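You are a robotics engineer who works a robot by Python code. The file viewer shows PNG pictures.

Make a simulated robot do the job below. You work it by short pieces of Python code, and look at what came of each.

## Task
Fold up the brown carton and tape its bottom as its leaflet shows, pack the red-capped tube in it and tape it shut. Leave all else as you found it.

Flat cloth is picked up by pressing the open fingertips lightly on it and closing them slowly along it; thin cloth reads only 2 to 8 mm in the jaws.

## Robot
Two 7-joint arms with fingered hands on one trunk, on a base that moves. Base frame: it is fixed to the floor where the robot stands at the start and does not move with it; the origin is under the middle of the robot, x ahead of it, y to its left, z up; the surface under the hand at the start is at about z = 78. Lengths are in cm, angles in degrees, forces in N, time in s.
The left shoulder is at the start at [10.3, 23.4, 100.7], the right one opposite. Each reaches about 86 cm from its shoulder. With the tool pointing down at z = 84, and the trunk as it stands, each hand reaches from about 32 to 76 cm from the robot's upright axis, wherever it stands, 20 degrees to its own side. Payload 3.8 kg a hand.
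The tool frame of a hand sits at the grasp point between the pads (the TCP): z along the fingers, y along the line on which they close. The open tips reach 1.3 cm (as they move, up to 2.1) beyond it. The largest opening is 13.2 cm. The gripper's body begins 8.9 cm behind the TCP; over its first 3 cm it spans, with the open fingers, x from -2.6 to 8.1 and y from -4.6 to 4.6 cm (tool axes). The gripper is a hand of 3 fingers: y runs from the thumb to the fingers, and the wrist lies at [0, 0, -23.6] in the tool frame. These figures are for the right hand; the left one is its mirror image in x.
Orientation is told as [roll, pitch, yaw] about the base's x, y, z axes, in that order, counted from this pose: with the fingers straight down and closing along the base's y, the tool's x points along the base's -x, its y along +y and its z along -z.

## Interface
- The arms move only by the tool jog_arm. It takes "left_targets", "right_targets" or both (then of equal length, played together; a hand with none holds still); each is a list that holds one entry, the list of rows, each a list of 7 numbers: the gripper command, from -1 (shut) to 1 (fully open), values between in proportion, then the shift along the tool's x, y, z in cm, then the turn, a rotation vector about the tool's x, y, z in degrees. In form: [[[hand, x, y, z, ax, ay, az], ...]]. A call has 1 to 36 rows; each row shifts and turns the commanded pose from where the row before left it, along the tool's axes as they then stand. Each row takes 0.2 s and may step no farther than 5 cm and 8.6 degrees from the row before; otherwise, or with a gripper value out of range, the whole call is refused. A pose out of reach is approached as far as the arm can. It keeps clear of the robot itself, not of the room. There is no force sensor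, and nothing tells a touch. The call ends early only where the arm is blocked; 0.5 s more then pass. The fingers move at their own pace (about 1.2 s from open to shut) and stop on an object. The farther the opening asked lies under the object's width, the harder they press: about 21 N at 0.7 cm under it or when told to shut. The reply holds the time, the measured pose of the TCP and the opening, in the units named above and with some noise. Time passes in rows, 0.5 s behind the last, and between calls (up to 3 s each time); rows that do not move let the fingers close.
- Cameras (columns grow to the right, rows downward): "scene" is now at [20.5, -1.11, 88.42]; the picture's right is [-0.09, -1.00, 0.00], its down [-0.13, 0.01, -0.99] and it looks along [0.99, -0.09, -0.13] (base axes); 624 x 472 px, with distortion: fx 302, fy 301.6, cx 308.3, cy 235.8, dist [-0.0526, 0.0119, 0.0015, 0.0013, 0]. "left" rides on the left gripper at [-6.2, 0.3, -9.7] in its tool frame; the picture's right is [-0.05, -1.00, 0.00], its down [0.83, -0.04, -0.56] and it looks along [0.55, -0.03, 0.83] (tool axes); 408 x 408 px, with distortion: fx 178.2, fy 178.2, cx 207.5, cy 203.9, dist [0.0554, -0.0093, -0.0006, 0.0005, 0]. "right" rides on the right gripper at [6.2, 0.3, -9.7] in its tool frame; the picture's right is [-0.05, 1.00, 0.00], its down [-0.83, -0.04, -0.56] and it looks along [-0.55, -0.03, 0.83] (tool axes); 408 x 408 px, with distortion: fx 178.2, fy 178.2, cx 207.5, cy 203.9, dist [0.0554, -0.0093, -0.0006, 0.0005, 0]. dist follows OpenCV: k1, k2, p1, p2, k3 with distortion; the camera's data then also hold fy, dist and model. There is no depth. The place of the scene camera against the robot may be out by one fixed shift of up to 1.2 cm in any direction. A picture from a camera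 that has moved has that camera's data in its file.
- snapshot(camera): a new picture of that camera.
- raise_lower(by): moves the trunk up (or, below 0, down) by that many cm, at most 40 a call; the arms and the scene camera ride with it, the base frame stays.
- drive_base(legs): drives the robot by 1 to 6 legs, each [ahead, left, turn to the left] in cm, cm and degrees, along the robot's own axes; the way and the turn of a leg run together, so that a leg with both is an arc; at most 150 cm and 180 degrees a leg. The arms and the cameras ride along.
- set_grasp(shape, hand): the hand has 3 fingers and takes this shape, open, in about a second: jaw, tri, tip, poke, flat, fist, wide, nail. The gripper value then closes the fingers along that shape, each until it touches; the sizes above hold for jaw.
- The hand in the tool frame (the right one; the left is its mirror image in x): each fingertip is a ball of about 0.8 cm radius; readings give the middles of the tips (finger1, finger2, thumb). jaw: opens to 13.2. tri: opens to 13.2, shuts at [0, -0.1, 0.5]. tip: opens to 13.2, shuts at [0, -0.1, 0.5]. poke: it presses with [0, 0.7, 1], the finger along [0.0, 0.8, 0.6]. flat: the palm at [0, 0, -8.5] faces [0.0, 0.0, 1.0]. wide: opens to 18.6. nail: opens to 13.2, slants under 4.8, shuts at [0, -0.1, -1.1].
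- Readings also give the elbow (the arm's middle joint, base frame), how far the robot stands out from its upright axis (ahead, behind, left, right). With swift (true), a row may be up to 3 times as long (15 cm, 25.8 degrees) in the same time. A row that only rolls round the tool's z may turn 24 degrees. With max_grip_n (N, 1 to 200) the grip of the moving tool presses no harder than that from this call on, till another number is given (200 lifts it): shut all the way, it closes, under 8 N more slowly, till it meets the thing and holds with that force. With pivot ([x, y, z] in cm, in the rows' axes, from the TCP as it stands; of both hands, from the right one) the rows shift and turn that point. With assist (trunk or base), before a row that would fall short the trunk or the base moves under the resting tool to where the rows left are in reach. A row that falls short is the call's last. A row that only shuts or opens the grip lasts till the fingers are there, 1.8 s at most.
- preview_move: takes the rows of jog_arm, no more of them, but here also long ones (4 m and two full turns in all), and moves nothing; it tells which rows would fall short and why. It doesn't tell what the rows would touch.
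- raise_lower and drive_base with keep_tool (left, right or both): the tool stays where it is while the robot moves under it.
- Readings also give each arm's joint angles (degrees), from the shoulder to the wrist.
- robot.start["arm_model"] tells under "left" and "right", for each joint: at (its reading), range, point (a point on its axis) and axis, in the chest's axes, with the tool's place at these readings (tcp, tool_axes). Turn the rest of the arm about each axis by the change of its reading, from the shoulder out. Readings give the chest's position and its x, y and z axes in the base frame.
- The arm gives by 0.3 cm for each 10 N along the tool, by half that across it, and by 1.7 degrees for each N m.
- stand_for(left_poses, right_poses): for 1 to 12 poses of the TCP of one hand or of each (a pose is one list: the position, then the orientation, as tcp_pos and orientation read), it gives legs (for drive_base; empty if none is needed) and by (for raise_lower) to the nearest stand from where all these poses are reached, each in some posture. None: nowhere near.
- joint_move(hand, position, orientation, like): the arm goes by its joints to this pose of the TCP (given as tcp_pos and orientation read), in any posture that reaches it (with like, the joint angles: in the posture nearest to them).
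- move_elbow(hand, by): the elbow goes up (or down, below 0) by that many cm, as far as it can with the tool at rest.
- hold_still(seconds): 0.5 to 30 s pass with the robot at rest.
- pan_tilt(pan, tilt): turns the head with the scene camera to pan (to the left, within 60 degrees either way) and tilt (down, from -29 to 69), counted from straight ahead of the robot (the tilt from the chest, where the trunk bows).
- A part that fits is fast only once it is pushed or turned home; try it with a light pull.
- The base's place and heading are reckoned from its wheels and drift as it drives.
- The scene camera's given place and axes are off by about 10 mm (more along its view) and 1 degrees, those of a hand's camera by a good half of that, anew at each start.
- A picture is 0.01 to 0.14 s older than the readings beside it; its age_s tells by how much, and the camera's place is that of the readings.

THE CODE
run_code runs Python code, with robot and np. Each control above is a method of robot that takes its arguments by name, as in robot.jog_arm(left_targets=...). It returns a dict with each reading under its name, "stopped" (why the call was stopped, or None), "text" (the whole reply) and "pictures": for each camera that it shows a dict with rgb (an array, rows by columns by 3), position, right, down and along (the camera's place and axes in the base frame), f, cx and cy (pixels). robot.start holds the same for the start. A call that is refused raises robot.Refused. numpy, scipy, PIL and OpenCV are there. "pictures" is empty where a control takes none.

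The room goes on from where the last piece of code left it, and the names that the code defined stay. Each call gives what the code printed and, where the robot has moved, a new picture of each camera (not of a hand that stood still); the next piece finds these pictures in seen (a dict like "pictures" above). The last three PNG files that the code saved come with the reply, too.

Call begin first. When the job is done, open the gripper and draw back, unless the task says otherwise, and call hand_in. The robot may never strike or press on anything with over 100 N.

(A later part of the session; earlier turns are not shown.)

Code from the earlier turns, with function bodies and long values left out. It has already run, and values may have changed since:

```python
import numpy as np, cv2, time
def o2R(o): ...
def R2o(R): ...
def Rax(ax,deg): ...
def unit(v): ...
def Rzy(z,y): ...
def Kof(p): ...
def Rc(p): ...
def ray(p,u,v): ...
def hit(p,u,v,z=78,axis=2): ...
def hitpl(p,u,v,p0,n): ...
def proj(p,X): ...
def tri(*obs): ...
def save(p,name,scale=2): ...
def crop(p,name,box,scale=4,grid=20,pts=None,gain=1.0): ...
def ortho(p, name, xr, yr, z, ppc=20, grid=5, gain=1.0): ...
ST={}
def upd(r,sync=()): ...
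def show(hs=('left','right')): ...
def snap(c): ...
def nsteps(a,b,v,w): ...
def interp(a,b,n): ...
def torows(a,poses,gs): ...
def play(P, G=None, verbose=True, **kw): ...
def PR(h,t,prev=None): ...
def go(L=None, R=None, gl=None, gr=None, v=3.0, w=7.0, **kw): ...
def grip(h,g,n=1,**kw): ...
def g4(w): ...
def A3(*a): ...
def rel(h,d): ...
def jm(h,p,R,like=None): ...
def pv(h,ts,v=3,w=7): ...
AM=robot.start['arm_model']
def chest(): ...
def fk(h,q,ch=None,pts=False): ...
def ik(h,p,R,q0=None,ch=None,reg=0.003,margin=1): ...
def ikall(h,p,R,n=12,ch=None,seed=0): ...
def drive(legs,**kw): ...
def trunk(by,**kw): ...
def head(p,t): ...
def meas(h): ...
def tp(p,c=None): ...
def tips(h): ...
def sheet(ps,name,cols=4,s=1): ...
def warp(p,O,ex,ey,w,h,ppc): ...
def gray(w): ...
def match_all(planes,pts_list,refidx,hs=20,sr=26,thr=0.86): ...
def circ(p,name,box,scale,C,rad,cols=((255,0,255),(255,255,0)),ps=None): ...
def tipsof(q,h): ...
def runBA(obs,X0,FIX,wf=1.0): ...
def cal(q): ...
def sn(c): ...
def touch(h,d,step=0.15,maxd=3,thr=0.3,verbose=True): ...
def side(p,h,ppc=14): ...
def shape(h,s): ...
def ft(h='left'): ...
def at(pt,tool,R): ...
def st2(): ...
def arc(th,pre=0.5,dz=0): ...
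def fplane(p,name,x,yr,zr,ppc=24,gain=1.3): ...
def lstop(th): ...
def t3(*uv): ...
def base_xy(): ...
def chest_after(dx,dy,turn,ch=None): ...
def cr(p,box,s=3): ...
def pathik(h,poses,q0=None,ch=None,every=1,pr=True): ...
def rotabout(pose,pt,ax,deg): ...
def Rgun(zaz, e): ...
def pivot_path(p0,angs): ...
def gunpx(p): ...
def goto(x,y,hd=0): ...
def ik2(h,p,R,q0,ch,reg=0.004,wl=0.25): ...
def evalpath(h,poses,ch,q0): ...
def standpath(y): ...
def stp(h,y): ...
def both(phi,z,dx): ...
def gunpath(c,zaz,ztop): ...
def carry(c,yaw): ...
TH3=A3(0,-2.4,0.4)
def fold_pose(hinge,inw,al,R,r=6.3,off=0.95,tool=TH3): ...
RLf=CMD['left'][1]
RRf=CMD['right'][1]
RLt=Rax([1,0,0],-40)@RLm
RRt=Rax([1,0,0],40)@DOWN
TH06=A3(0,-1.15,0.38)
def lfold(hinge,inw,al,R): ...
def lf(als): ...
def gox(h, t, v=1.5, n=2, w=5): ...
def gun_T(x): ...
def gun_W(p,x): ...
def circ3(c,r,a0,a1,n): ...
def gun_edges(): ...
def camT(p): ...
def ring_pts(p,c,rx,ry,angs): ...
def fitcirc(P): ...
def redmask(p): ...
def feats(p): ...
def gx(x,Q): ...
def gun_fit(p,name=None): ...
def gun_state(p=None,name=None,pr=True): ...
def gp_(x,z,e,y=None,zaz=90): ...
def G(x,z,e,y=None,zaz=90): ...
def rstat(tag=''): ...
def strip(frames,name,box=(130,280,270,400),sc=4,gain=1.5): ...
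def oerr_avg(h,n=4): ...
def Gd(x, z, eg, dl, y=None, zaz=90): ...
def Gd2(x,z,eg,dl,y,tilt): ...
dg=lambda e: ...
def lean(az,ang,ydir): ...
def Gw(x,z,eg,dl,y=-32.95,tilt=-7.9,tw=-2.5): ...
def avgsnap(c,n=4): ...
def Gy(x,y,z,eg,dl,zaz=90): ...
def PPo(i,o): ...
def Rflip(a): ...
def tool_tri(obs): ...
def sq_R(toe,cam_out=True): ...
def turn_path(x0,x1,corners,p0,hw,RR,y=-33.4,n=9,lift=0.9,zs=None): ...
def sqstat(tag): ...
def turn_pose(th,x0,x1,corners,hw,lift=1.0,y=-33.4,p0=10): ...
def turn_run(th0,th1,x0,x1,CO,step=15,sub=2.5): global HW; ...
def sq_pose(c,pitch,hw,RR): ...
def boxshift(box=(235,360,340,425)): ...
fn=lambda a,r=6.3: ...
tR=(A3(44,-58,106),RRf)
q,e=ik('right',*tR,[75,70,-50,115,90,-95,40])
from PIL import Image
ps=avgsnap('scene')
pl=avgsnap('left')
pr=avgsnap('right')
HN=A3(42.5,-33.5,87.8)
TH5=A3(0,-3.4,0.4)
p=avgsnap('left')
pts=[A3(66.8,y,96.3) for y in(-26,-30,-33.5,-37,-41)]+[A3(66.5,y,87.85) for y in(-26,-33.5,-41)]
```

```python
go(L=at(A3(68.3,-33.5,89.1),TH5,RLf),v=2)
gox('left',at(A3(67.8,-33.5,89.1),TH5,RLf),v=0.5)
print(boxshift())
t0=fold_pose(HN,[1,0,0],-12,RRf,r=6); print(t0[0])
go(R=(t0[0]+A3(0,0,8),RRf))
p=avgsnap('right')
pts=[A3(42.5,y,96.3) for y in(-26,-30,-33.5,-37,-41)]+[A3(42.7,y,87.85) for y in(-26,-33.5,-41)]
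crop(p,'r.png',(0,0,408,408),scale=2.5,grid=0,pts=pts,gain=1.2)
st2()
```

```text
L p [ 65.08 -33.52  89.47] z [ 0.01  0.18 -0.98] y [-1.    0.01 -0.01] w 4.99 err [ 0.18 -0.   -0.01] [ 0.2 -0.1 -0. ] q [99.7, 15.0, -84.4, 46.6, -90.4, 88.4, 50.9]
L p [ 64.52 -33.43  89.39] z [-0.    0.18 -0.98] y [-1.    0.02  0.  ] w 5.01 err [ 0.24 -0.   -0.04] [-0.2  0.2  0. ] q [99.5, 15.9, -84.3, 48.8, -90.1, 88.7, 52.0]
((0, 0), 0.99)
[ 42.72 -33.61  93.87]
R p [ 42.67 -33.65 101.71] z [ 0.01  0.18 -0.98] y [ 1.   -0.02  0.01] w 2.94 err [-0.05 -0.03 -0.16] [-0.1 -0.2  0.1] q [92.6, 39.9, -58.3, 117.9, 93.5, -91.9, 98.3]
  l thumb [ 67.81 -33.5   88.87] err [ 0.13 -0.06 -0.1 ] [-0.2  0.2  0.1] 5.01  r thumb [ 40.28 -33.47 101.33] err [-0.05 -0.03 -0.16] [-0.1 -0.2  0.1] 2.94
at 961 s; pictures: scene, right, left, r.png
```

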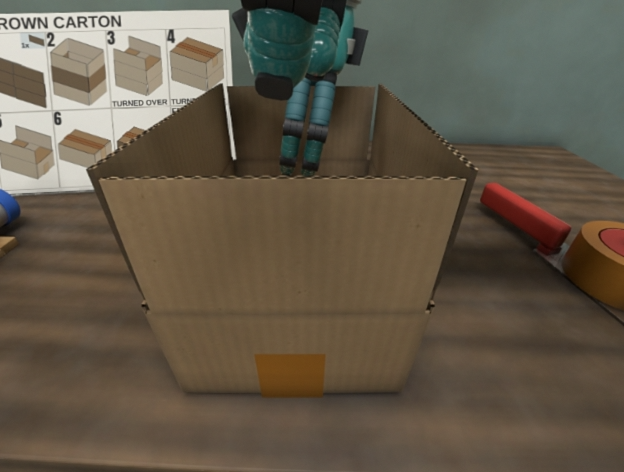

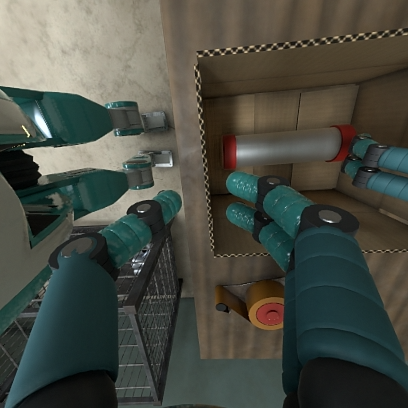

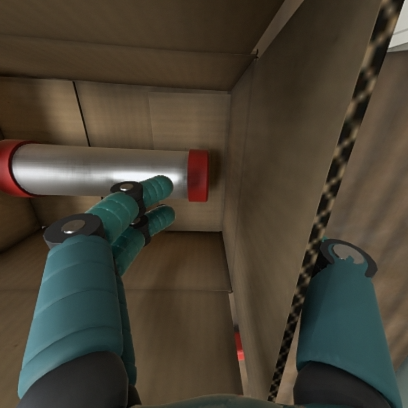

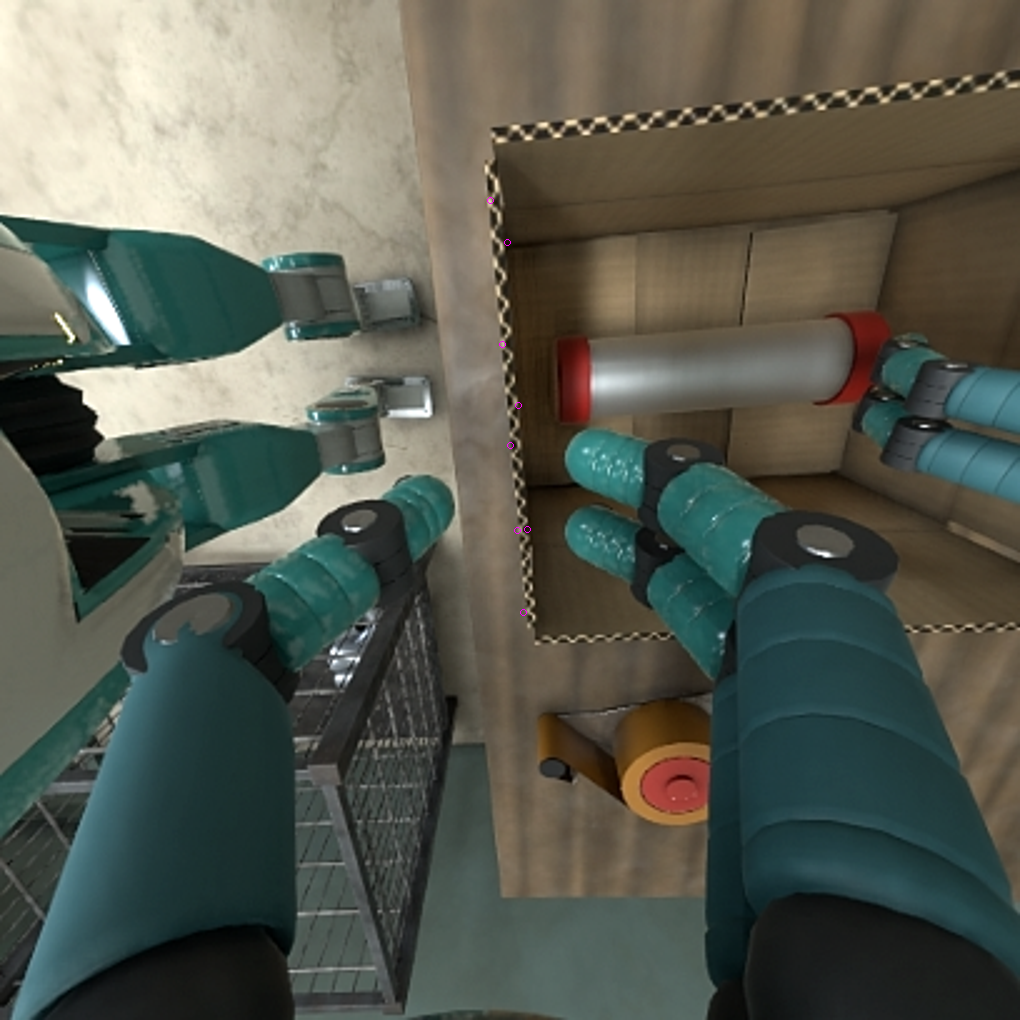

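```python
go(R=t0,verbose=False)
for seg in ([-5,2,10,18,26],[34,42,50,58],[66,74,82,90]):
    ok=go(R=[fold_pose(HN,[1,0,0],a,RRf,r=6) for a in seg],v=1.0,verbose=False)
    print(seg[-1],ok,boxshift()); st2()
```

```text
26 True ((1, -3), 0.99)
  l thumb [ 67.85 -33.46  88.93] err [ 0.13 -0.06 -0.08] [-0.1  0.1  0. ] 5.15  r thumb [ 43.77 -33.43  93.42] err [-0.1   0.04 -0.05] [-0.   0.   0.1] 3.2
58 True ((1, -5), 0.98)
  l thumb [ 68.03 -33.47  88.98] err [ 0.31 -0.08 -0.04] [-0.1 -0.1  0.2] 5.1  r thumb [ 47.35 -33.44  92.11] err [-0.09  0.08  0.2 ] [0.1 0.3 0.3] 2.87
90 True ((1, -4), 0.98)
  l thumb [ 68.04 -33.51  89.13] err [ 0.31 -0.14  0.07] [-0.1 -0.2  0.2] 4.98  r thumb [ 48.82 -33.54  88.77] err [ 0.08 -0.05  0.05] [0.1 0.2 0.1] 2.86
at 966 s; pictures: scene, right
```

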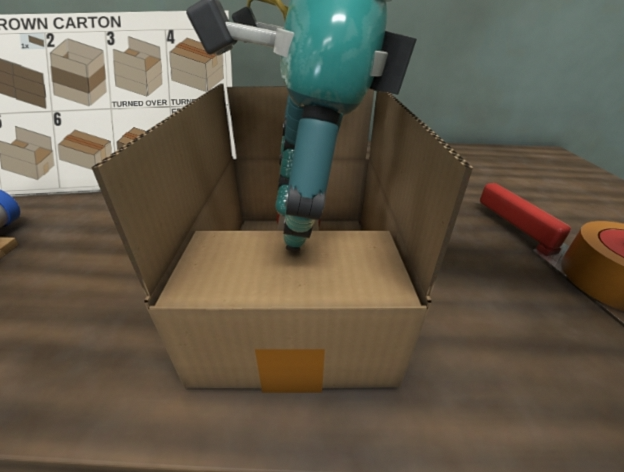

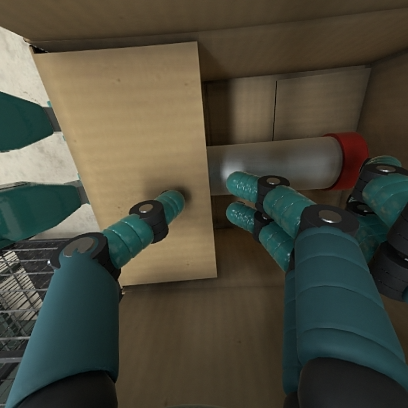

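```python
HN=A3(43.0,-33.5,87.8)
for seg in ([95,100,105],[109,113]):
    ok=go(R=[fold_pose(HN,[1,0,0],a,RRf,r=5.8) for a in seg],v=0.8,verbose=False)
    print(seg[-1],ok,boxshift()); st2()
p1=snap('right')
go(R=rel('right',A3(0,0,7)),v=1.5,verbose=False)
g=grip('right',g4(6.0))
p=avgsnap('right'); s=avgsnap('scene')
crop(p,'r.png',(0,0,408,408),scale=2.5,grid=0,gain=1.2)
crop(s,'s.png',(60,40,520,420),scale=2.5,grid=20,gain=1.2)
st2()
```

```text
105 True ((1, -5), 0.98)
  l thumb [ 68.04 -33.51  89.13] err [ 0.31 -0.14  0.07] [-0.1 -0.2  0.2] 4.98  r thumb [ 49.07 -33.53  87.46] err [ 0.13 -0.04  0.27] [ 0.1 -0.1 -0. ] 2.97
113 True ((1, -4), 0.98)
  l thumb [ 68.01 -33.5   89.09] err [ 0.29 -0.13  0.04] [-0.1 -0.1  0.1] 5.05  r thumb [ 48.86 -33.42  86.57] err [0.14 0.08 0.16] [ 0.2 -0.1 -0. ] 2.94
R p [ 51.04 -33.63  93.9 ] z [ 0.01  0.18 -0.98] y [ 1.   -0.02  0.  ] w 5.96 err [-0.07 -0.01  0.09] [-0.1 -0.1  0.1] q [86.4, 37.1, -64.9, 101.5, 85.0, -85.3, 81.8]
  l thumb [ 67.79 -33.48  89.1 ] err [ 0.07 -0.06  0.05] [-0.3 -0.1 -0. ] 4.91  r thumb [ 47.13 -33.46  93.5 ] err [-0.07 -0.01  0.09] [-0.1 -0.1  0.1] 5.96
at 970 s; pictures: scene, right, r.png, s.png
```

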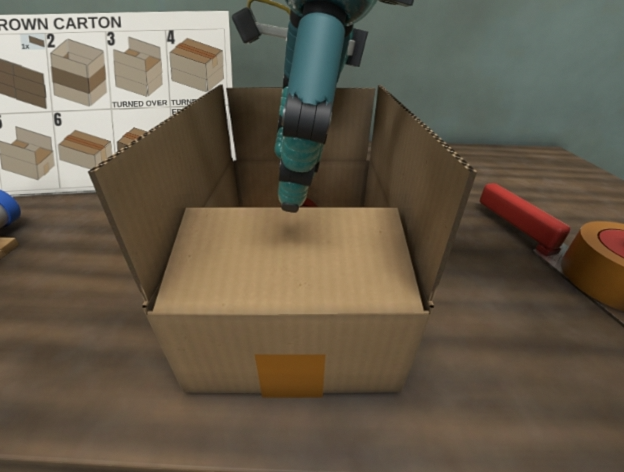

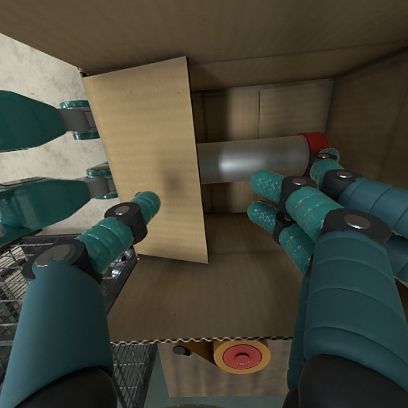

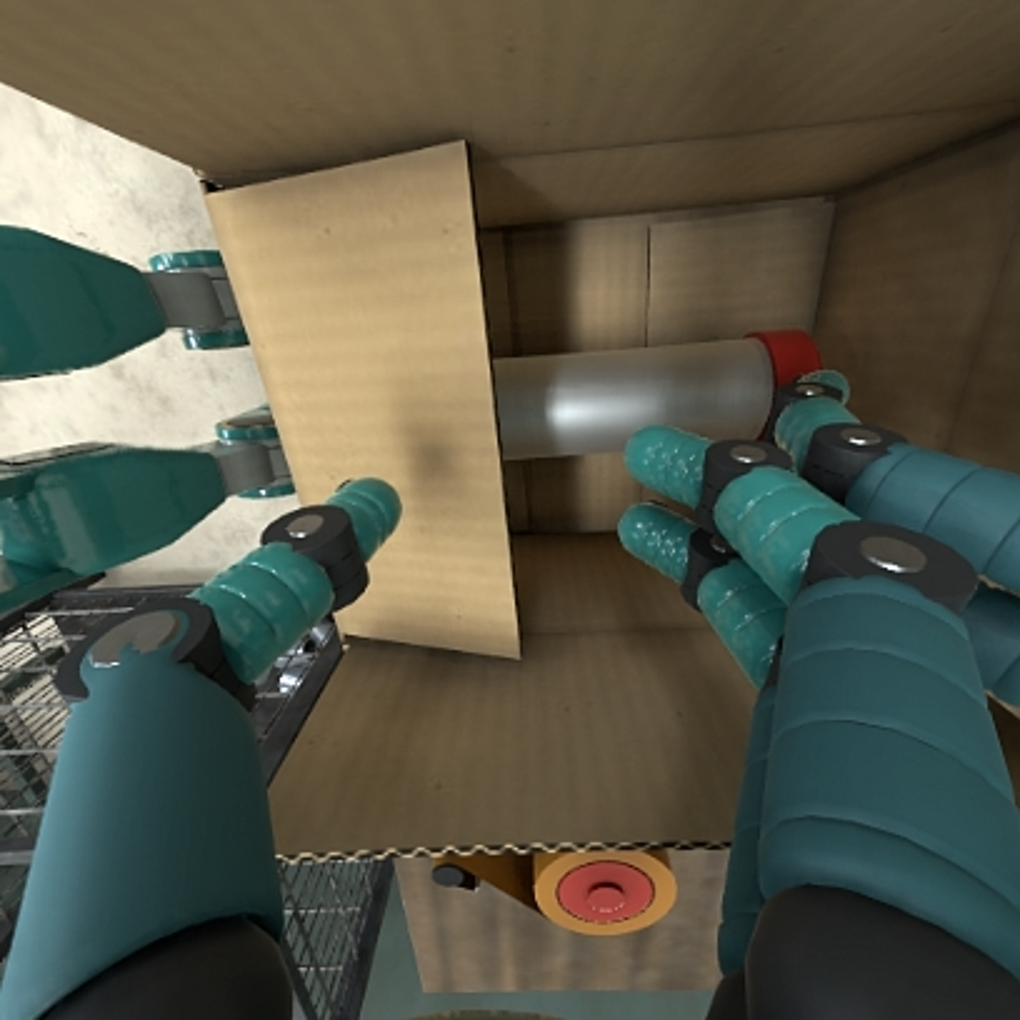

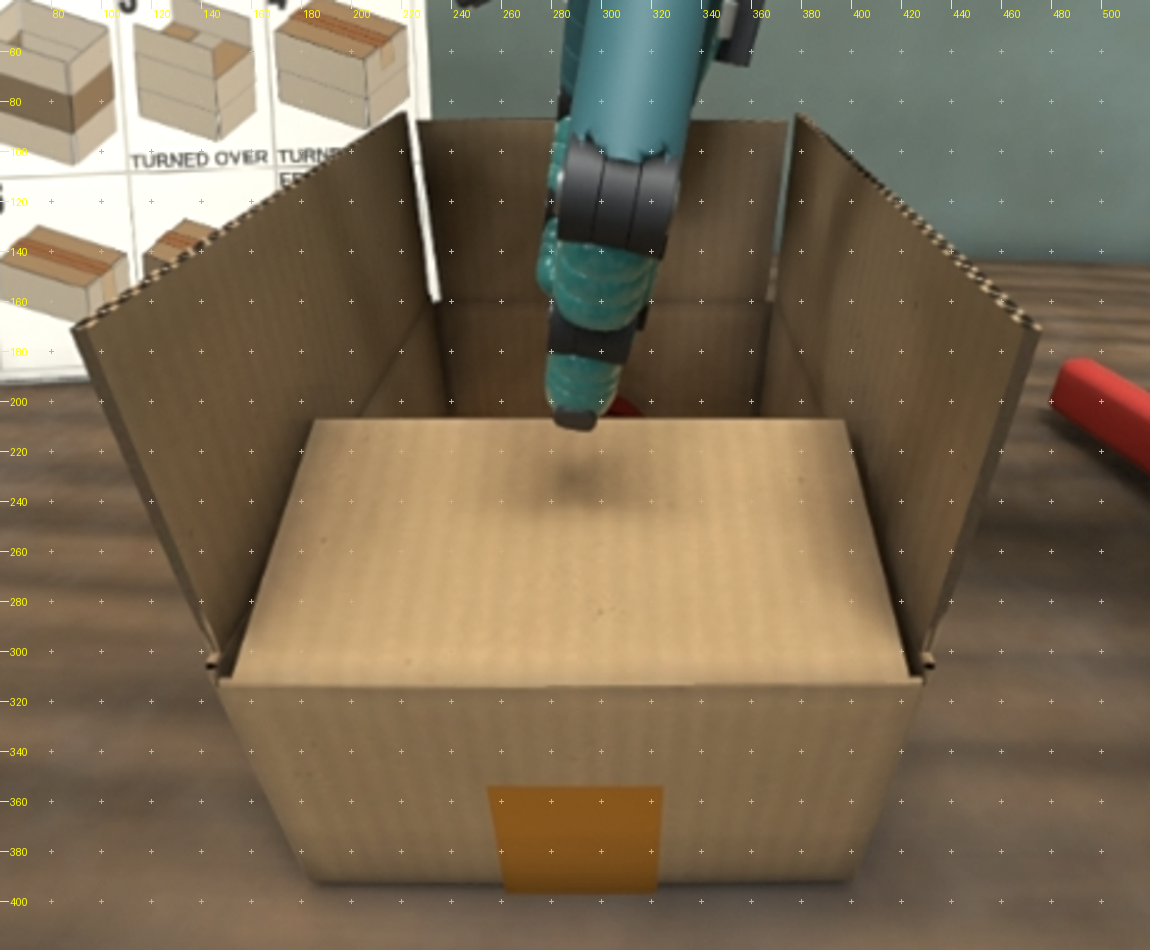

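```python
print(boxshift())
print('hinge',hit(s,148,313,z=88.0),hit(s,428,312,z=88.0))
print('bottom',hit(s,185,392,z=78.05),hit(s,399,391,z=78.05))
a=tri((s,185,207),(p,466/2.5,141/2.5)); b=tri((s,397,207),(p,521/2.5,659/2.5)); print(a,b)
print('hinge r',hit(p,207/2.5,193/2.5,z=88.0),hit(p,340/2.5,634/2.5,z=88.0))
print(robot.start['arm_model']['right'][ 'joints'] if 'joints' in robot.start['arm_model']['right'] else AM['right']['range'])
TH6=A3(0,-3.9,0.4)
stopN=at(A3(41.2,-33.5,86.9),TH6,RRf)
print(pathik('right',[(stopN[0]+A3(0,0,7),RRf),(stopN[0]+A3(0,0,3),RRf),stopN]))
```

```text
((1, 0), 0.99)
hinge [ 42.12 -24.95  88.  ] [ 42.43 -41.88  88.  ]
bottom [ 42.36 -24.74  78.05] [ 42.66 -42.04  78.05]
(array([ 50.46, -25.04,  90.5 ]), [0.05, 0.05]) (array([ 50.73, -41.48,  90.52]), [0.01, 0.01])
hinge r [ 42.33 -25.16  88.  ] [ 42.47 -41.71  88.  ]
[[-66.0, 170.0], [-23.0, 147.0], [-147.0, 147.0], [2.0, 144.0], [-164.0, 164.0], [-115.0, 115.0], [-172.0, 172.0]]
0 [ 45.1 -33.6  94.3] z [ 0.    0.18 -0.98] [ 86.  39. -65. 114.  84. -86.  93.] 0.0 elb [ 43. -68. 114.]
1 [ 45.1 -33.6  90.3] z [ 0.    0.18 -0.98] [ 82.  38. -68. 113.  79. -83.  92.] 0.0 elb [ 43. -68. 112.]
2 [ 45.1 -33.6  87.3] z [ 0.    0.18 -0.98] [ 80.  37. -70. 112.  76. -81.  91.] 0.0 elb [ 42. -68. 111.]
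(array([ 79.54,  36.93, -70.34, 112.18,  75.95, -81.14,  91.12]), 0.0007424726319222738)
at 970 s; pictures: none, as the robot has not moved
```

```python
HF=A3(66.6,-33.5,87.85); HN=A3(42.5,-33.5,87.8)
go(R=(stopN[0]+A3(0,0,7),RRf),verbose=False)
go(R=(stopN[0]+A3(0,0,3),RRf),v=1.5,verbose=False); st2()
go(R=stopN,v=0.8,verbose=False); st2(); print(boxshift())
tl=fold_pose(HF,[-1,0,0],-12,RLf,r=6)
go(L=[at(A3(69.3,-33.5,89.3),TH5,RLf),at(A3(69.8,-33.5,93.5),TH5,RLf)],v=1.5,verbose=False)
grip('left',g4(3.0))
go(L=tl,v=1.5,verbose=False); st2()
```

```text
l thumb [ 67.79 -33.48  89.08] err [ 0.07 -0.06  0.03] [-0.3 -0.1 -0. ] 5.05  r thumb [ 41.22 -33.47  90.05] err [0.04 0.01 0.16] [-0.1 -0.2  0.1] 5.98
  l thumb [ 67.79 -33.47  89.08] err [ 0.07 -0.05  0.03] [-0.3  0.   0. ] 5.05  r thumb [ 41.28 -33.41  87.05] err [0.1  0.05 0.17] [-0.  -0.3 -0.1] 5.96
((1, 0), 0.94)
L p [ 66.48 -33.52  93.85] z [ 0.01  0.18 -0.98] y [-1.    0.01 -0.  ] w 2.87 err [ 0.08  0.01 -0.03] [ 0.  -0.   0.1] q [103.6, 13.3, -83.0, 39.3, -88.7, 91.9, 45.8]
  l thumb [ 68.77 -33.48  93.47] err [ 0.09  0.02 -0.06] [ 0.1 -0.1 -0. ] 3.01  r thumb [ 41.26 -33.42  87.1 ] err [0.08 0.05 0.22] [-0.  -0.3 -0.1] 5.96
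at 977 s; pictures: scene, right, left
```

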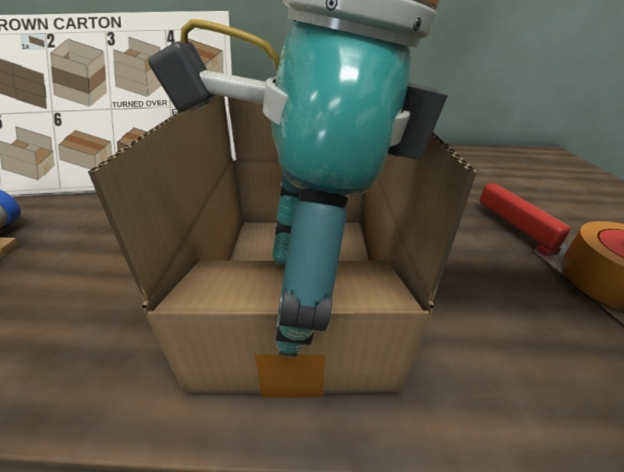

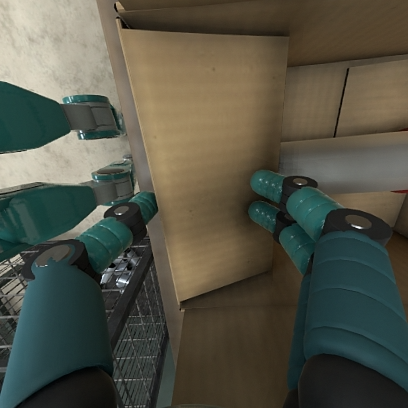

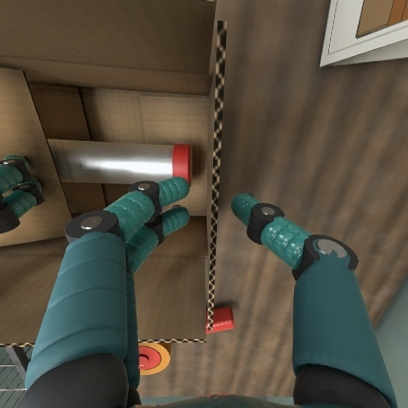

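```python
HF=A3(66.45,-33.5,87.85)
ref=snap('scene'); BB=(175,372,260,405)
for seg in ([-5,2,10,18,26],[34,42,50,58],[66,74,82,90],[95,100,105],[109,113]):
    ok=go(L=[fold_pose(HF,[-1,0,0],a,RLf,r=6) for a in seg],v=1.0,verbose=False)
    print(seg[-1],ok,boxshift(BB)); st2()
    if not ok: break
```

```text
26 True ((-1, 4), 0.98)
  l thumb [ 65.25 -33.43  93.5 ] err [ 0.24  0.03 -0.08] [-0.  -0.4  0. ] 3.32  r thumb [ 41.12 -33.45  87.05] err [0.07 0.05 0.19] [-0.  -0.2  0.1] 6.05
58 True ((-1, 6), 0.97)
  l thumb [ 61.73 -33.39  92.  ] err [0.23 0.07 0.15] [ 0.1 -0.5  0.1] 2.91  r thumb [ 41.02 -33.57  87.09] err [-0.03 -0.07  0.23] [-0.  -0.1  0.1] 6.05
90 True ((-2, 5), 0.98)
  l thumb [ 60.4  -33.47  88.99] err [ 0.15 -0.02  0.24] [-0.1 -0.4  0. ] 2.96  r thumb [ 41.39 -33.42  86.99] err [0.12 0.05 0.18] [-0.  -0.1  0.1] 6.01
105 True ((-2, 5), 0.98)
  l thumb [ 60.63 -33.6   87.47] err [ 0.23 -0.09  0.21] [-0.1 -0.4 -0.1] 3.01  r thumb [ 41.39 -33.41  86.99] err [0.12 0.06 0.19] [-0.  -0.2  0.2] 6.06
113 True ((-1, 5), 0.98)
  l thumb [ 60.59 -33.58  86.64] err [ 0.05 -0.07  0.21] [-0.1 -0.3 -0.1] 3.01  r thumb [ 41.38 -33.42  87.02] err [0.11 0.05 0.21] [-0.  -0.1  0.2] 6.0
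at 983 s; pictures: scene, left
```

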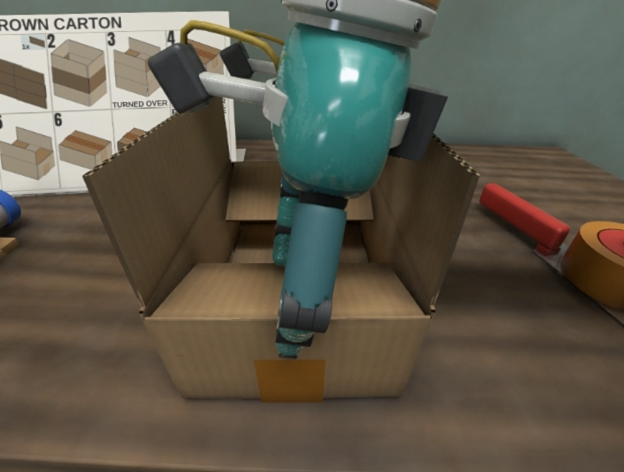

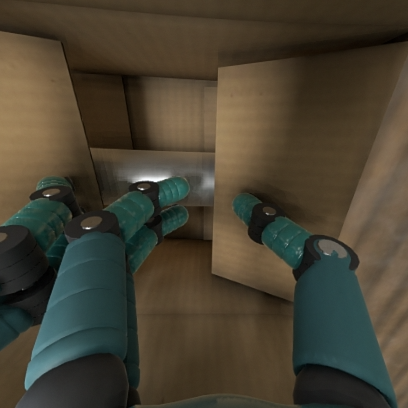

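```python
HF=A3(66.2,-33.5,87.85)
go(L=[fold_pose(HF,[-1,0,0],a,RLf,r=6) for a in (105,95,85,75,66)],v=1.5,verbose=False)
go(L=at(A3(62.5,-33.5,101),TH3,RLf),verbose=False)
go(R=[rel('right',A3(-0.1,0,2)),rel('right',A3(-0.3,0,5)),rel('right',A3(1.5,0,14))],v=1.5,verbose=False)
go(R=(A3(46,-58,106),RRf),verbose=False)
grip('left',g4(10.0))
go(L=(A3(54.3,-31,103),RLf))
s=avgsnap('scene'); p=avgsnap('left')
crop(p,'l.png',(0,0,408,408),scale=2.5,grid=0,gain=1.2)
crop(s,'s.png',(60,40,520,420),scale=2.5,grid=20,gain=1.2)
print(tips('left'))
```

```text
L p [ 60.23 -33.59 101.32] z [ 0.01  0.18 -0.98] y [-1.    0.01 -0.01] w 9.92 err [ 0.13 -0.05 -0.07] [ 0.2 -0.1  0.1] q [108.6, 25.9, -79.2, 66.8, -84.1, 98.3, 62.1]
L p [ 54.39 -30.95 102.98] z [ 0.01  0.18 -0.98] y [-1.    0.01 -0.01] w 9.92 err [ 0.09  0.05 -0.02] [ 0.2 -0.1  0.1] q [108.5, 35.3, -77.1, 87.2, -81.1, 99.3, 73.6]
[[ 48.61 -29.61 102.75]
 [ 48.7  -31.95 102.15]
 [ 60.32 -30.98 102.47]]
at 995 s; pictures: scene, right, left, l.png, s.png
```

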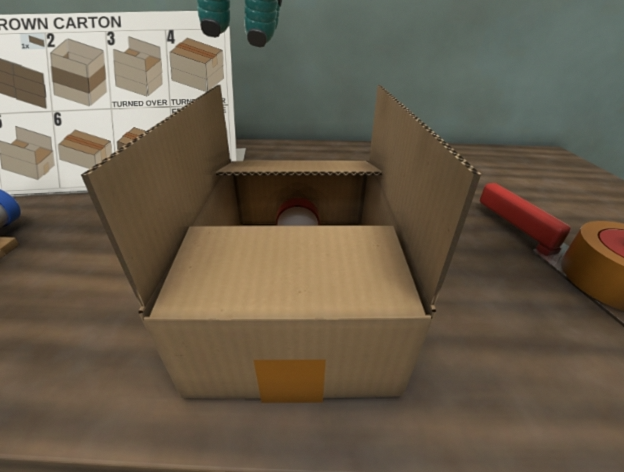

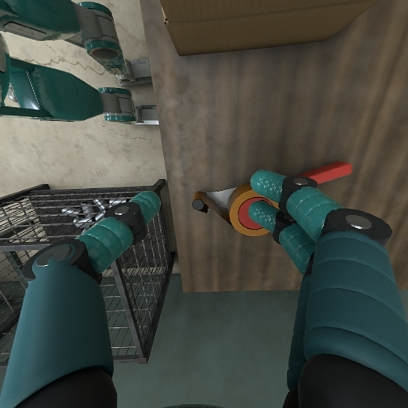

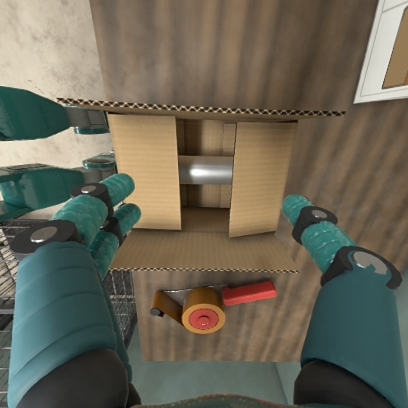

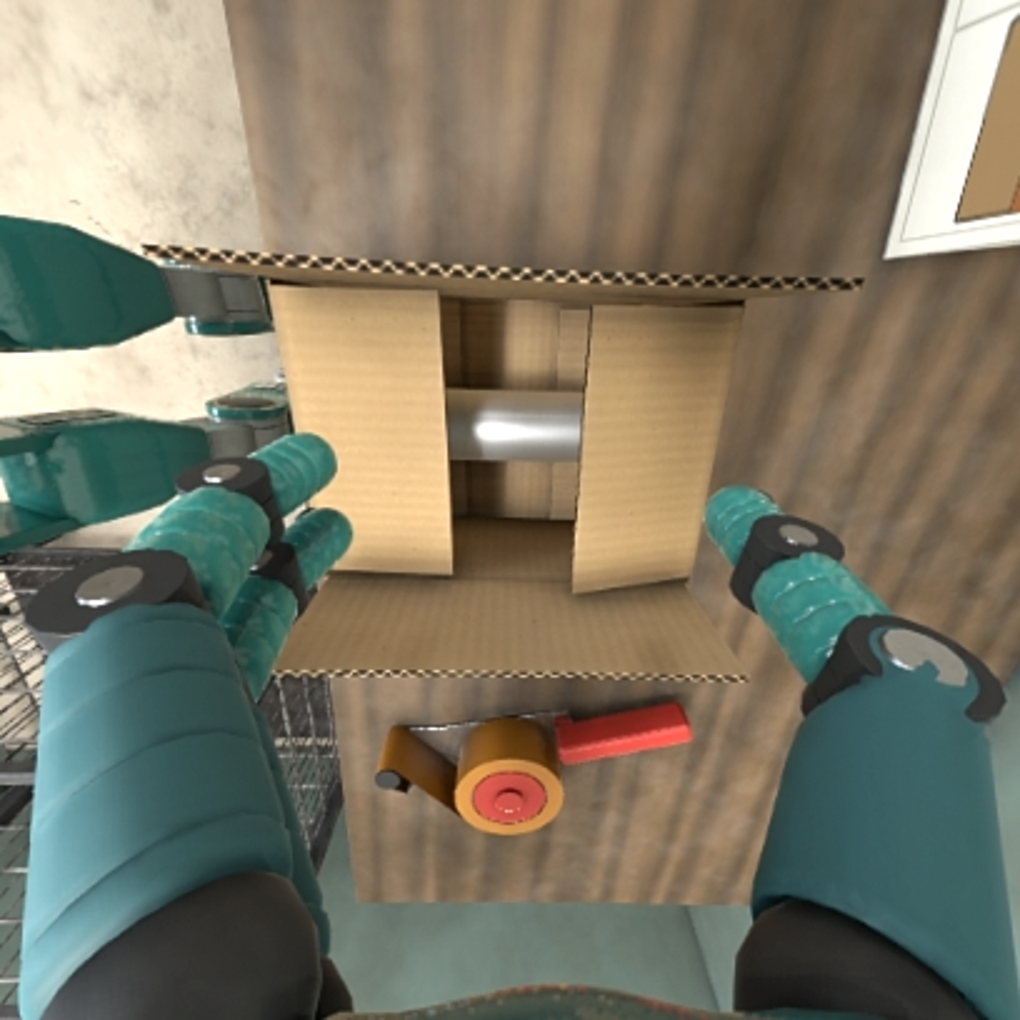

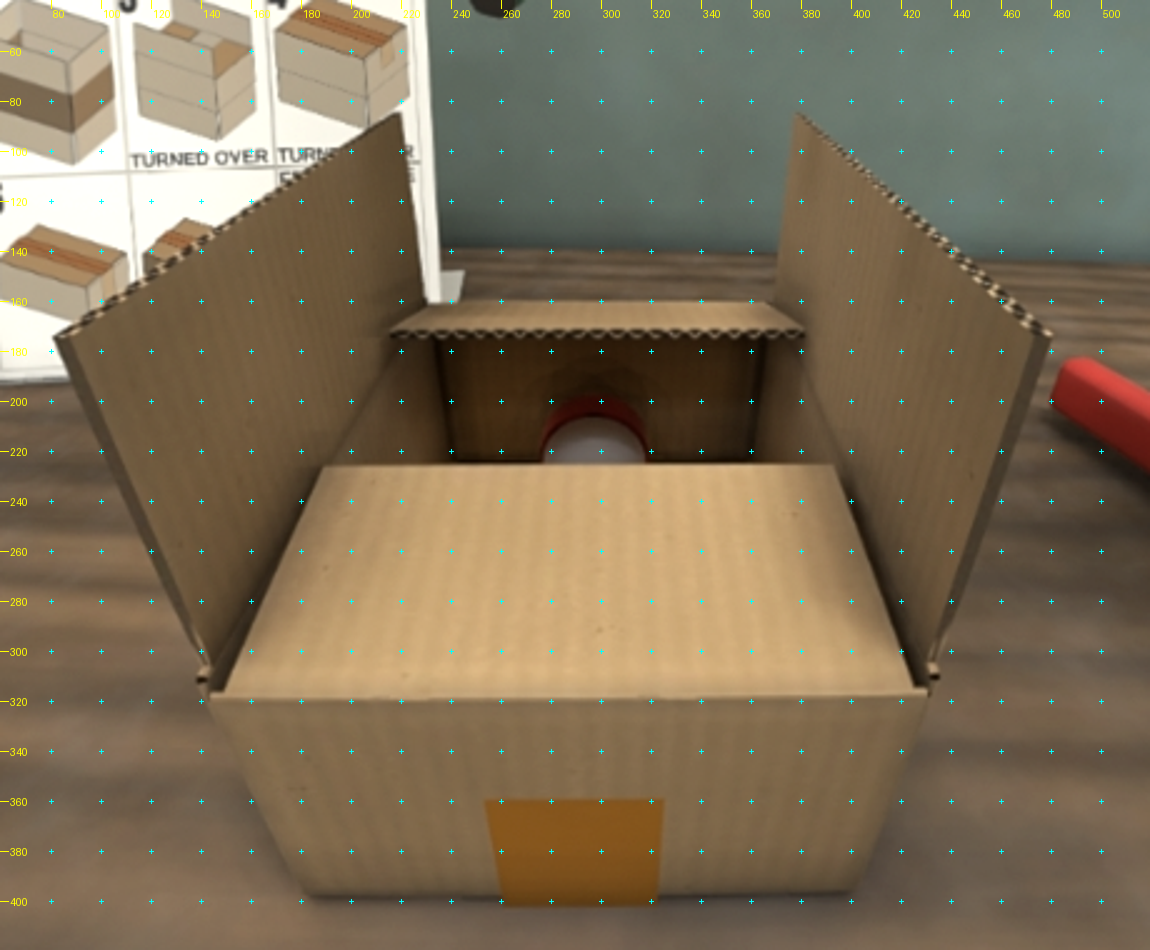

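```python
print('hinge',hit(s,144,318,z=88.0),hit(s,431,316,z=88.0))
print('bottom',hit(s,183,398,z=78.05),hit(s,400,396,z=78.05))
f=2.5
for nm,a,b in [('nearL',(189,226),(439,292)),('nearR',(393,225),(453,574)),('farL',(216,172),(591,307)),('farR',(381,172),(573,593)),('LfN',(83,174),(143,248)),('LfF',(219,85),(863,283)),('RfN',(478,173),(275,674)),('RfF',(379,85),(746,679))]:
    print(nm,tri((s,*a),(p,b[0]/f,b[1]/f)))
print('far hinge',hit(p,743/f,307/f,z=88),hit(p,688/f,578/f,z=88),'near hinge',hit(p,272/f,284/f,z=88))
```

```text
hinge [ 41.7  -24.91  88.  ] [ 42.08 -41.94  88.  ]
bottom [ 41.85 -24.75  78.05] [ 42.22 -42.01  78.05]
nearL (array([ 50.33, -25.25,  88.81]), [0.25, 0.25])
nearR (array([ 50.74, -41.61,  88.87]), [0.2, 0.2])
farL (array([ 57.84, -25.7 ,  90.18]), [0.22, 0.22])
farR (array([ 58.4 , -41.97,  90.18]), [0.25, 0.25])
LfN (array([ 42.17, -24.96,  96.91]), [0.16, 0.16])
LfF (array([ 65.85, -24.98,  96.83]), [0.21, 0.21])
RfN (array([ 43.24, -42.52,  96.75]), [0.16, 0.16])
RfF (array([ 65.92, -42.21,  97.01]), [0.2, 0.2])
far hinge [ 66.28 -25.67  88.  ] [ 66.55 -42.3   88.  ] near hinge [ 41.96 -25.51  88.  ]
at 995 s; pictures: none, as the robot has not moved
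```

```python
ref=snap('scene')
go(L=(A3(54.1,-33.6,92.0),RLf),verbose=False)
go(L=(A3(54.1,-33.6,86.9),RLf),v=0.7); print(tips('left'),boxshift(BB))
upd(robot.hold_still(seconds=15))
sA=snap('scene')
go(L=(A3(54.1,-33.6,92.0),RLf),v=1.0,verbose=False)
go(L=(A3(54.3,-31,103),RLf))
s=avgsnap('scene'); p=avgsnap('left')
crop(p,'l.png',(0,0,408,408),scale=2.5,grid=0,gain=1.2)
crop(s,'s.png',(60,40,520,420),scale=2.5,grid=20,gain=1.2)
print(boxshift(BB))
```

```text
L p [ 54.32 -33.59  87.15] z [ 0.01  0.18 -0.98] y [-1.    0.01 -0.01] w 10.04 err [0.22 0.01 0.25] [-0.1 -0.3  0. ] q [96.4, 25.8, -85.5, 82.8, -93.2, 86.8, 76.3]
[[ 48.55 -32.25  86.9 ]
 [ 48.39 -34.64  86.4 ]
 [ 60.37 -33.62  86.8 ]] ((0, 0), 0.99)
L p [ 54.46 -30.94 103.  ] z [ 0.01  0.18 -0.98] y [-1.    0.01 -0.01] w 9.93 err [0.16 0.06 0.  ] [-0.  -0.1 -0. ] q [109.1, 35.7, -77.8, 87.5, -80.5, 98.7, 73.5]
((0, 0), 0.98)
at 1016 s; pictures: scene, l.png, s.png
```

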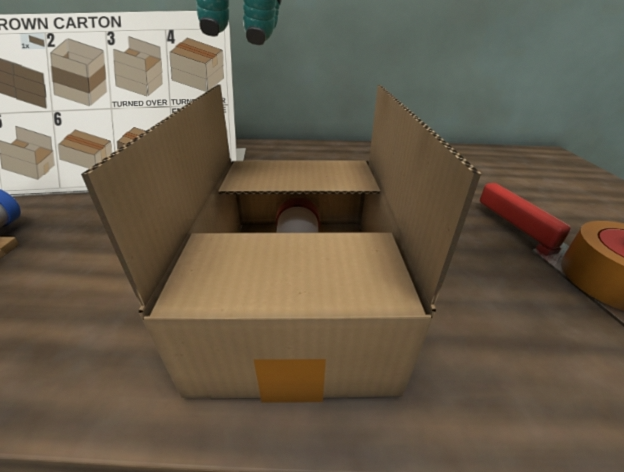

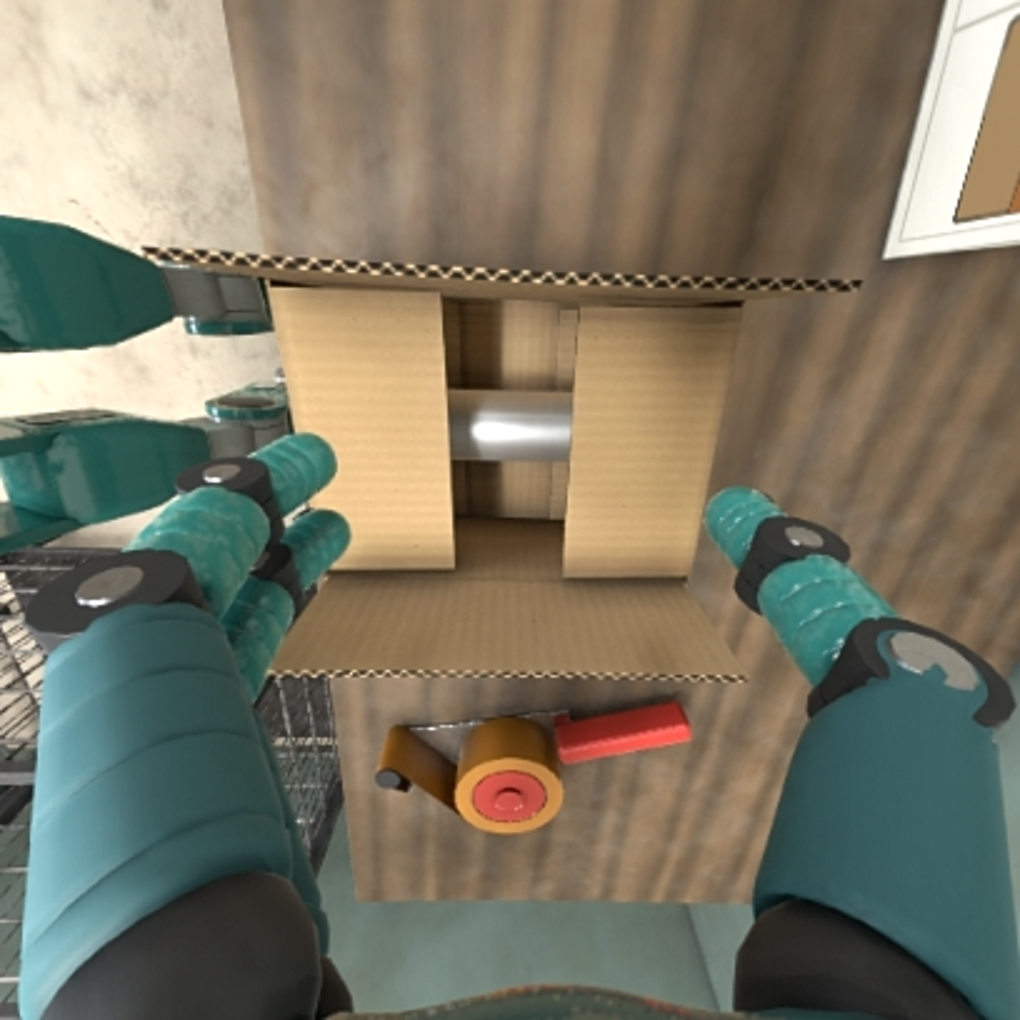

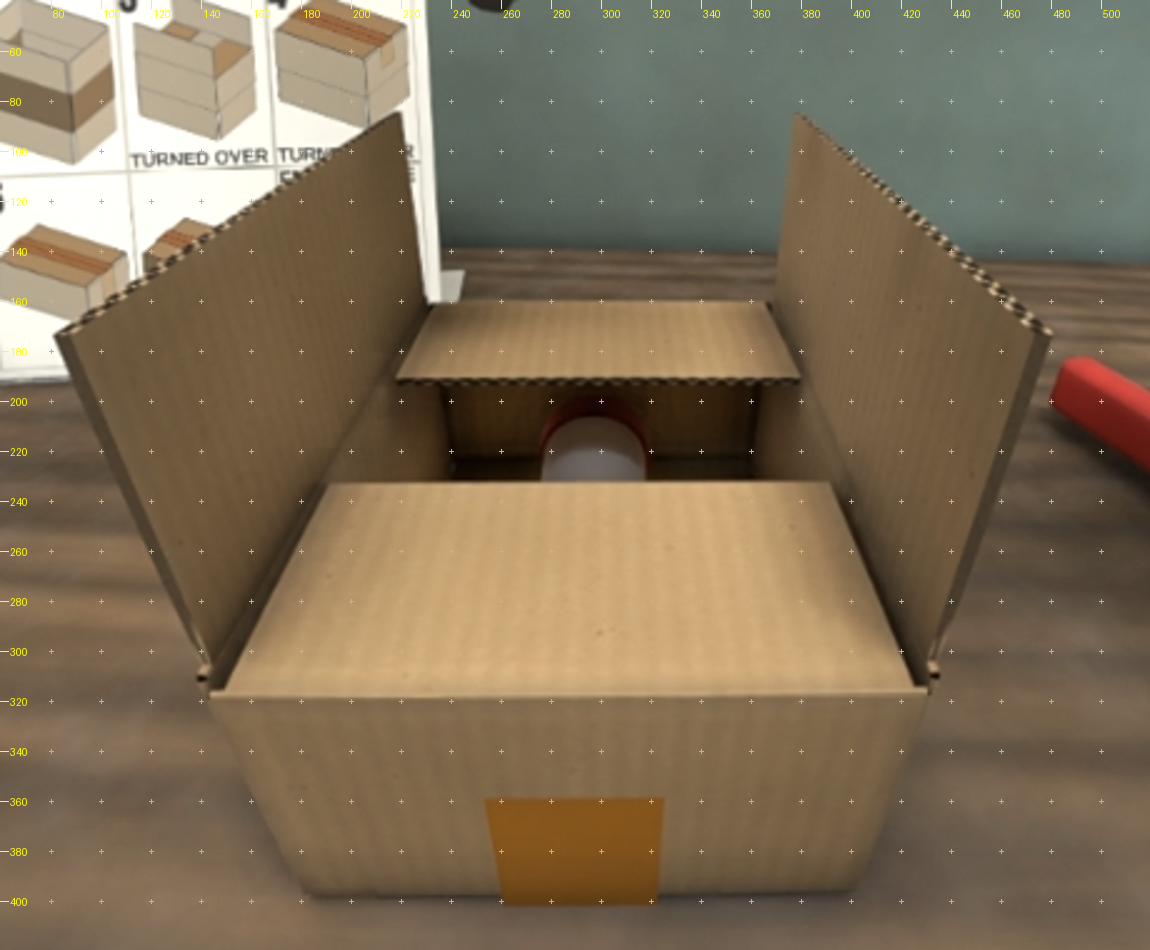

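```python
for nm,a,b in [('nearL',(191,233),(441,294)),('nearR',(391,232),(455,569)),('farL',(218,191),(579,308)),('farR',(379,191),(565,577))]:
    print(nm,tri((s,*a),(p,b[0]/f,b[1]/f)))
print(TH06)
HL=A3(54.15,-25.05,88.35); HR=A3(54.3,-42.15,88.35)
angs=[-15,0,15,30,45,60,75,90,93]
PLl=[lfold(HL,[0,-1,0],a,RLt) for a in angs]; PRl=[lfold(HR,[0,1,0],a,RRt) for a in angs]
for a,l,r in zip(angs,PLl,PRl): print(a,l[0].round(2),r[0].round(2))
print(pathik('left',[(A3(54.3,-22,103),RLt)]+PLl))
print(pathik('right',[(A3(54.3,-48,103),RRt)]+PRl))
print(ST['trunk travel left (down, up)'],ST['chest position'])
```

```text
nearL (array([ 50.42, -25.16,  88.  ]), [0.21, 0.21])
nearR (array([ 50.83, -41.54,  88.04]), [0.14, 0.14])
farL (array([ 57.61, -25.59,  88.16]), [0.18, 0.18])
farR (array([ 58.18, -41.95,  88.09]), [0.17, 0.17])
[ 0.   -1.15  0.38]
-15 [ 54.15 -20.51  91.72] [ 54.3  -46.69  91.72]
0 [ 54.15 -22.08  92.98] [ 54.3  -45.12  92.98]
15 [ 54.15 -24.09  93.69] [ 54.3  -43.11  93.69]
30 [ 54.15 -25.91  93.75] [ 54.3  -41.29  93.75]
45 [ 54.15 -27.53  93.26] [ 54.3  -39.67  93.26]
60 [ 54.15 -28.82  92.35] [ 54.3  -38.38  92.35]
75 [ 54.15 -29.63  91.47] [ 54.3  -37.57  91.47]
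90 [ 54.15 -30.19  90.38] [ 54.3  -37.01  90.38]
93 [ 54.15 -30.26  90.14] [ 54.3  -36.94  90.14]
0 [ 54.3 -22.  103. ] z [ 0.   -0.64 -0.77] [ 91.  76. -76. 105. -51.  56. 128.] 0.0 elb [ 33.  14. 124.]
1 [ 54.2 -20.5  91.7] z [ 0.   -0.64 -0.77] [ 80.  73. -80. 103. -56.  47. 119.] 0.0 elb [ 33.  14. 119.]
2 [ 54.2 -22.1  93. ] z [ 0.   -0.64 -0.77] [ 82.  72. -80. 104. -57.  47. 123.] 0.0 elb [ 34.  13. 119.]
3 [ 54.2 -24.1  93.7] z [ 0.   -0.64 -0.77] [ 84.  70. -81. 105. -58.  46. 126.] 0.0 elb [ 35.  12. 119.]
4 [ 54.2 -25.9  93.8] z [ 0.   -0.64 -0.77] [ 85.  67. -82. 105. -60.  45. 130.] 0.0 elb [ 36.  11. 119.]
5 [ 54.2 -27.5  93.3] z [ 0.   -0.64 -0.77] [ 86.  65. -83. 105. -61.  43. 132.] 0.0 elb [ 36.  10. 119.]
6 [ 54.2 -28.8  92.3] z [ 0.   -0.64 -0.77] [ 86.  63. -84. 104. -63.  42. 133.] 0.0 elb [ 37.  10. 119.]
7 [ 54.2 -29.6  91.5] z [ 0.   -0.64 -0.77] [ 86.  61. -84. 104. -64.  41. 134.] 0.0 elb [ 38.   9. 118.]
8 [ 54.2 -30.2  90.4] z [ 0.   -0.64 -0.77] [ 85.  60. -85. 103. -65.  40. 134.] 0.0 elb [ 38.   8. 118.]
9 [ 54.2 -30.3  90.1] z [ 0.   -0.64 -0.77] [ 85.  60. -85. 103. -65.  39. 134.] 0.0 elb [ 38.   8. 118.]
(array([ 85.24,  59.66, -85.22, 102.66, -65.06,  39.48, 134.45]), 0.0035786835804034363)
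0 [ 54.3 -48.  103. ] z [ 0.    0.64 -0.77] [ 61.  62. -31. 104. 107. -80. -40.] 0.0 elb [ 33. -82. 111.]
1 [ 54.3 -46.7  91.7] z [ 0.    0.64 -0.77] [ 52.  57. -37. 103.  98. -71. -46.] 0.0 elb [ 32. -81. 106.]
2 [ 54.3 -45.1  93. ] z [ 0.    0.64 -0.77] [ 54.  55. -37. 103.  97. -72. -43.] 0.0 elb [ 33. -80. 106.]
3 [ 54.3 -43.1  93.7] z [ 0.    0.64 -0.77] [ 56.  54. -38. 104.  96. -72. -40.] 0.0 elb [ 34. -79. 106.]
4 [ 54.3 -41.3  93.8] z [ 0.    0.64 -0.77] [ 58.  51. -39. 104.  94. -71. -38.] 0.0 elb [ 35. -78. 106.]
5 [ 54.3 -39.7  93.3] z [ 0.    0.64 -0.77] [ 59.  49. -41. 103.  92. -71. -36.] 0.0 elb [ 35. -77. 105.]
6 [ 54.3 -38.4  92.3] z [ 0.    0.64 -0.77] [ 59.  47. -42. 103.  90. -70. -35.] 0.0 elb [ 36. -76. 105.]
7 [ 54.3 -37.6  91.5] z [ 0.    0.64 -0.77] [ 59.  46. -43. 102.  89. -69. -35.] 0.0 elb [ 36. -76. 104.]
8 [ 54.3 -37.   90.4] z [ 0.    0.64 -0.77] [ 58.  45. -44. 101.  88. -68. -35.] 0.0 elb [ 36. -75. 104.]
9 [ 54.3 -36.9  90.1] z [ 0.    0.64 -0.77] [ 58.  45. -44. 101.  88. -68. -36.] 0.0 elb [ 36. -75. 104.]
(array([ 58.19,  44.81, -44.16, 101.1 ,  87.59, -67.93, -35.54]), 0.004324131678372459)
[-46.9, 1.2] [4.16, -35.34, 117.28]
at 1016 s; pictures: none, as the robot has not moved
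```

```python
grip('left',g4(0.6)); grip('right',g4(0.6))
go(L=(A3(54.15,-19.5,104),RLt),R=(A3(54.3,-48.0,104),RRt))
go(L=(A3(54.15,-19.8,92),RLt),R=(A3(54.3,-47.4,92),RRt),v=2.5)
gox('left',PLl[0]); gox('right',PRl[0])
print(boxshift(BB)); st2()
```

```text
L p [ 54.46 -30.96 102.99] z [ 0.01  0.18 -0.98] y [-1.    0.01 -0.01] w 0.51 err [ 0.16  0.04 -0.01] [ 0.2 -0.2  0.1] q [109.1, 35.6, -77.8, 87.4, -80.5, 98.7, 73.5]
R p [ 46.09 -57.88 106.05] z [ 0.01  0.18 -0.98] y [ 1.   -0.02  0.  ] w 0.47 err [0.09 0.12 0.05] [ 0.1 -0.1 -0. ] q [76.9, 81.3, -42.8, 121.1, 108.9, -93.7, 62.1]
L p [ 54.13 -19.36 103.94] z [-0.   -0.65 -0.76] y [ 0.01 -0.76  0.65] w 0.49 err [-0.02  0.14 -0.06] [-0.2  0.3  0.2] q [82.4, 77.3, -64.5, 104.0, -53.4, 62.5, 128.1]
R p [ 54.22 -47.99 104.  ] z [-0.    0.64 -0.76] y [0.   0.76 0.64] w 0.52 err [-0.08  0.01  0.  ] [ 0.1  0.1 -0.1] q [63.1, 63.4, -32.9, 104.0, 108.8, -78.7, -39.7]
L p [ 54.2  -19.75  91.86] z [-0.   -0.65 -0.76] y [ 0.   -0.76  0.65] w 0.49 err [ 0.05  0.05 -0.14] [-0.2  0.3  0.1] q [71.6, 71.8, -69.3, 102.2, -60.3, 52.1, 121.4]
R p [ 54.18 -47.23  91.84] z [-0.    0.64 -0.76] y [0.   0.76 0.64] w 0.52 err [-0.12  0.17 -0.16] [ 0.1  0.2 -0.1] q [52.7, 58.7, -38.8, 102.6, 99.9, -69.4, -47.2]
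L p [ 54.25 -20.55  91.68] z [-0.   -0.64 -0.77] y [ 0.   -0.77  0.64] w 0.49 err [ 0.1  -0.05 -0.04] [-0.   0.1  0.1] q [72.0, 70.9, -69.7, 102.4, -61.2, 51.6, 122.6]
R p [ 54.25 -46.92  91.73] z [ 0.01  0.64 -0.76] y [-0.    0.76  0.64] w 0.52 err [-0.05  0.03  0.  ] [ 0.3 -0.1 -0.1] q [52.7, 58.3, -39.0, 102.8, 98.9, -68.9, -46.8]
((0, 1), 0.99)
  l thumb [ 54.21 -19.87  90.53] err [ 0.08 -0.03 -0.03] [-0.   0.1  0.2] 0.49  r thumb [ 54.3  -47.53  90.63] err [-0.05  0.03  0.  ] [ 0.3 -0.1 -0.1] 0.52
at 1028 s; pictures: scene, right, left
```

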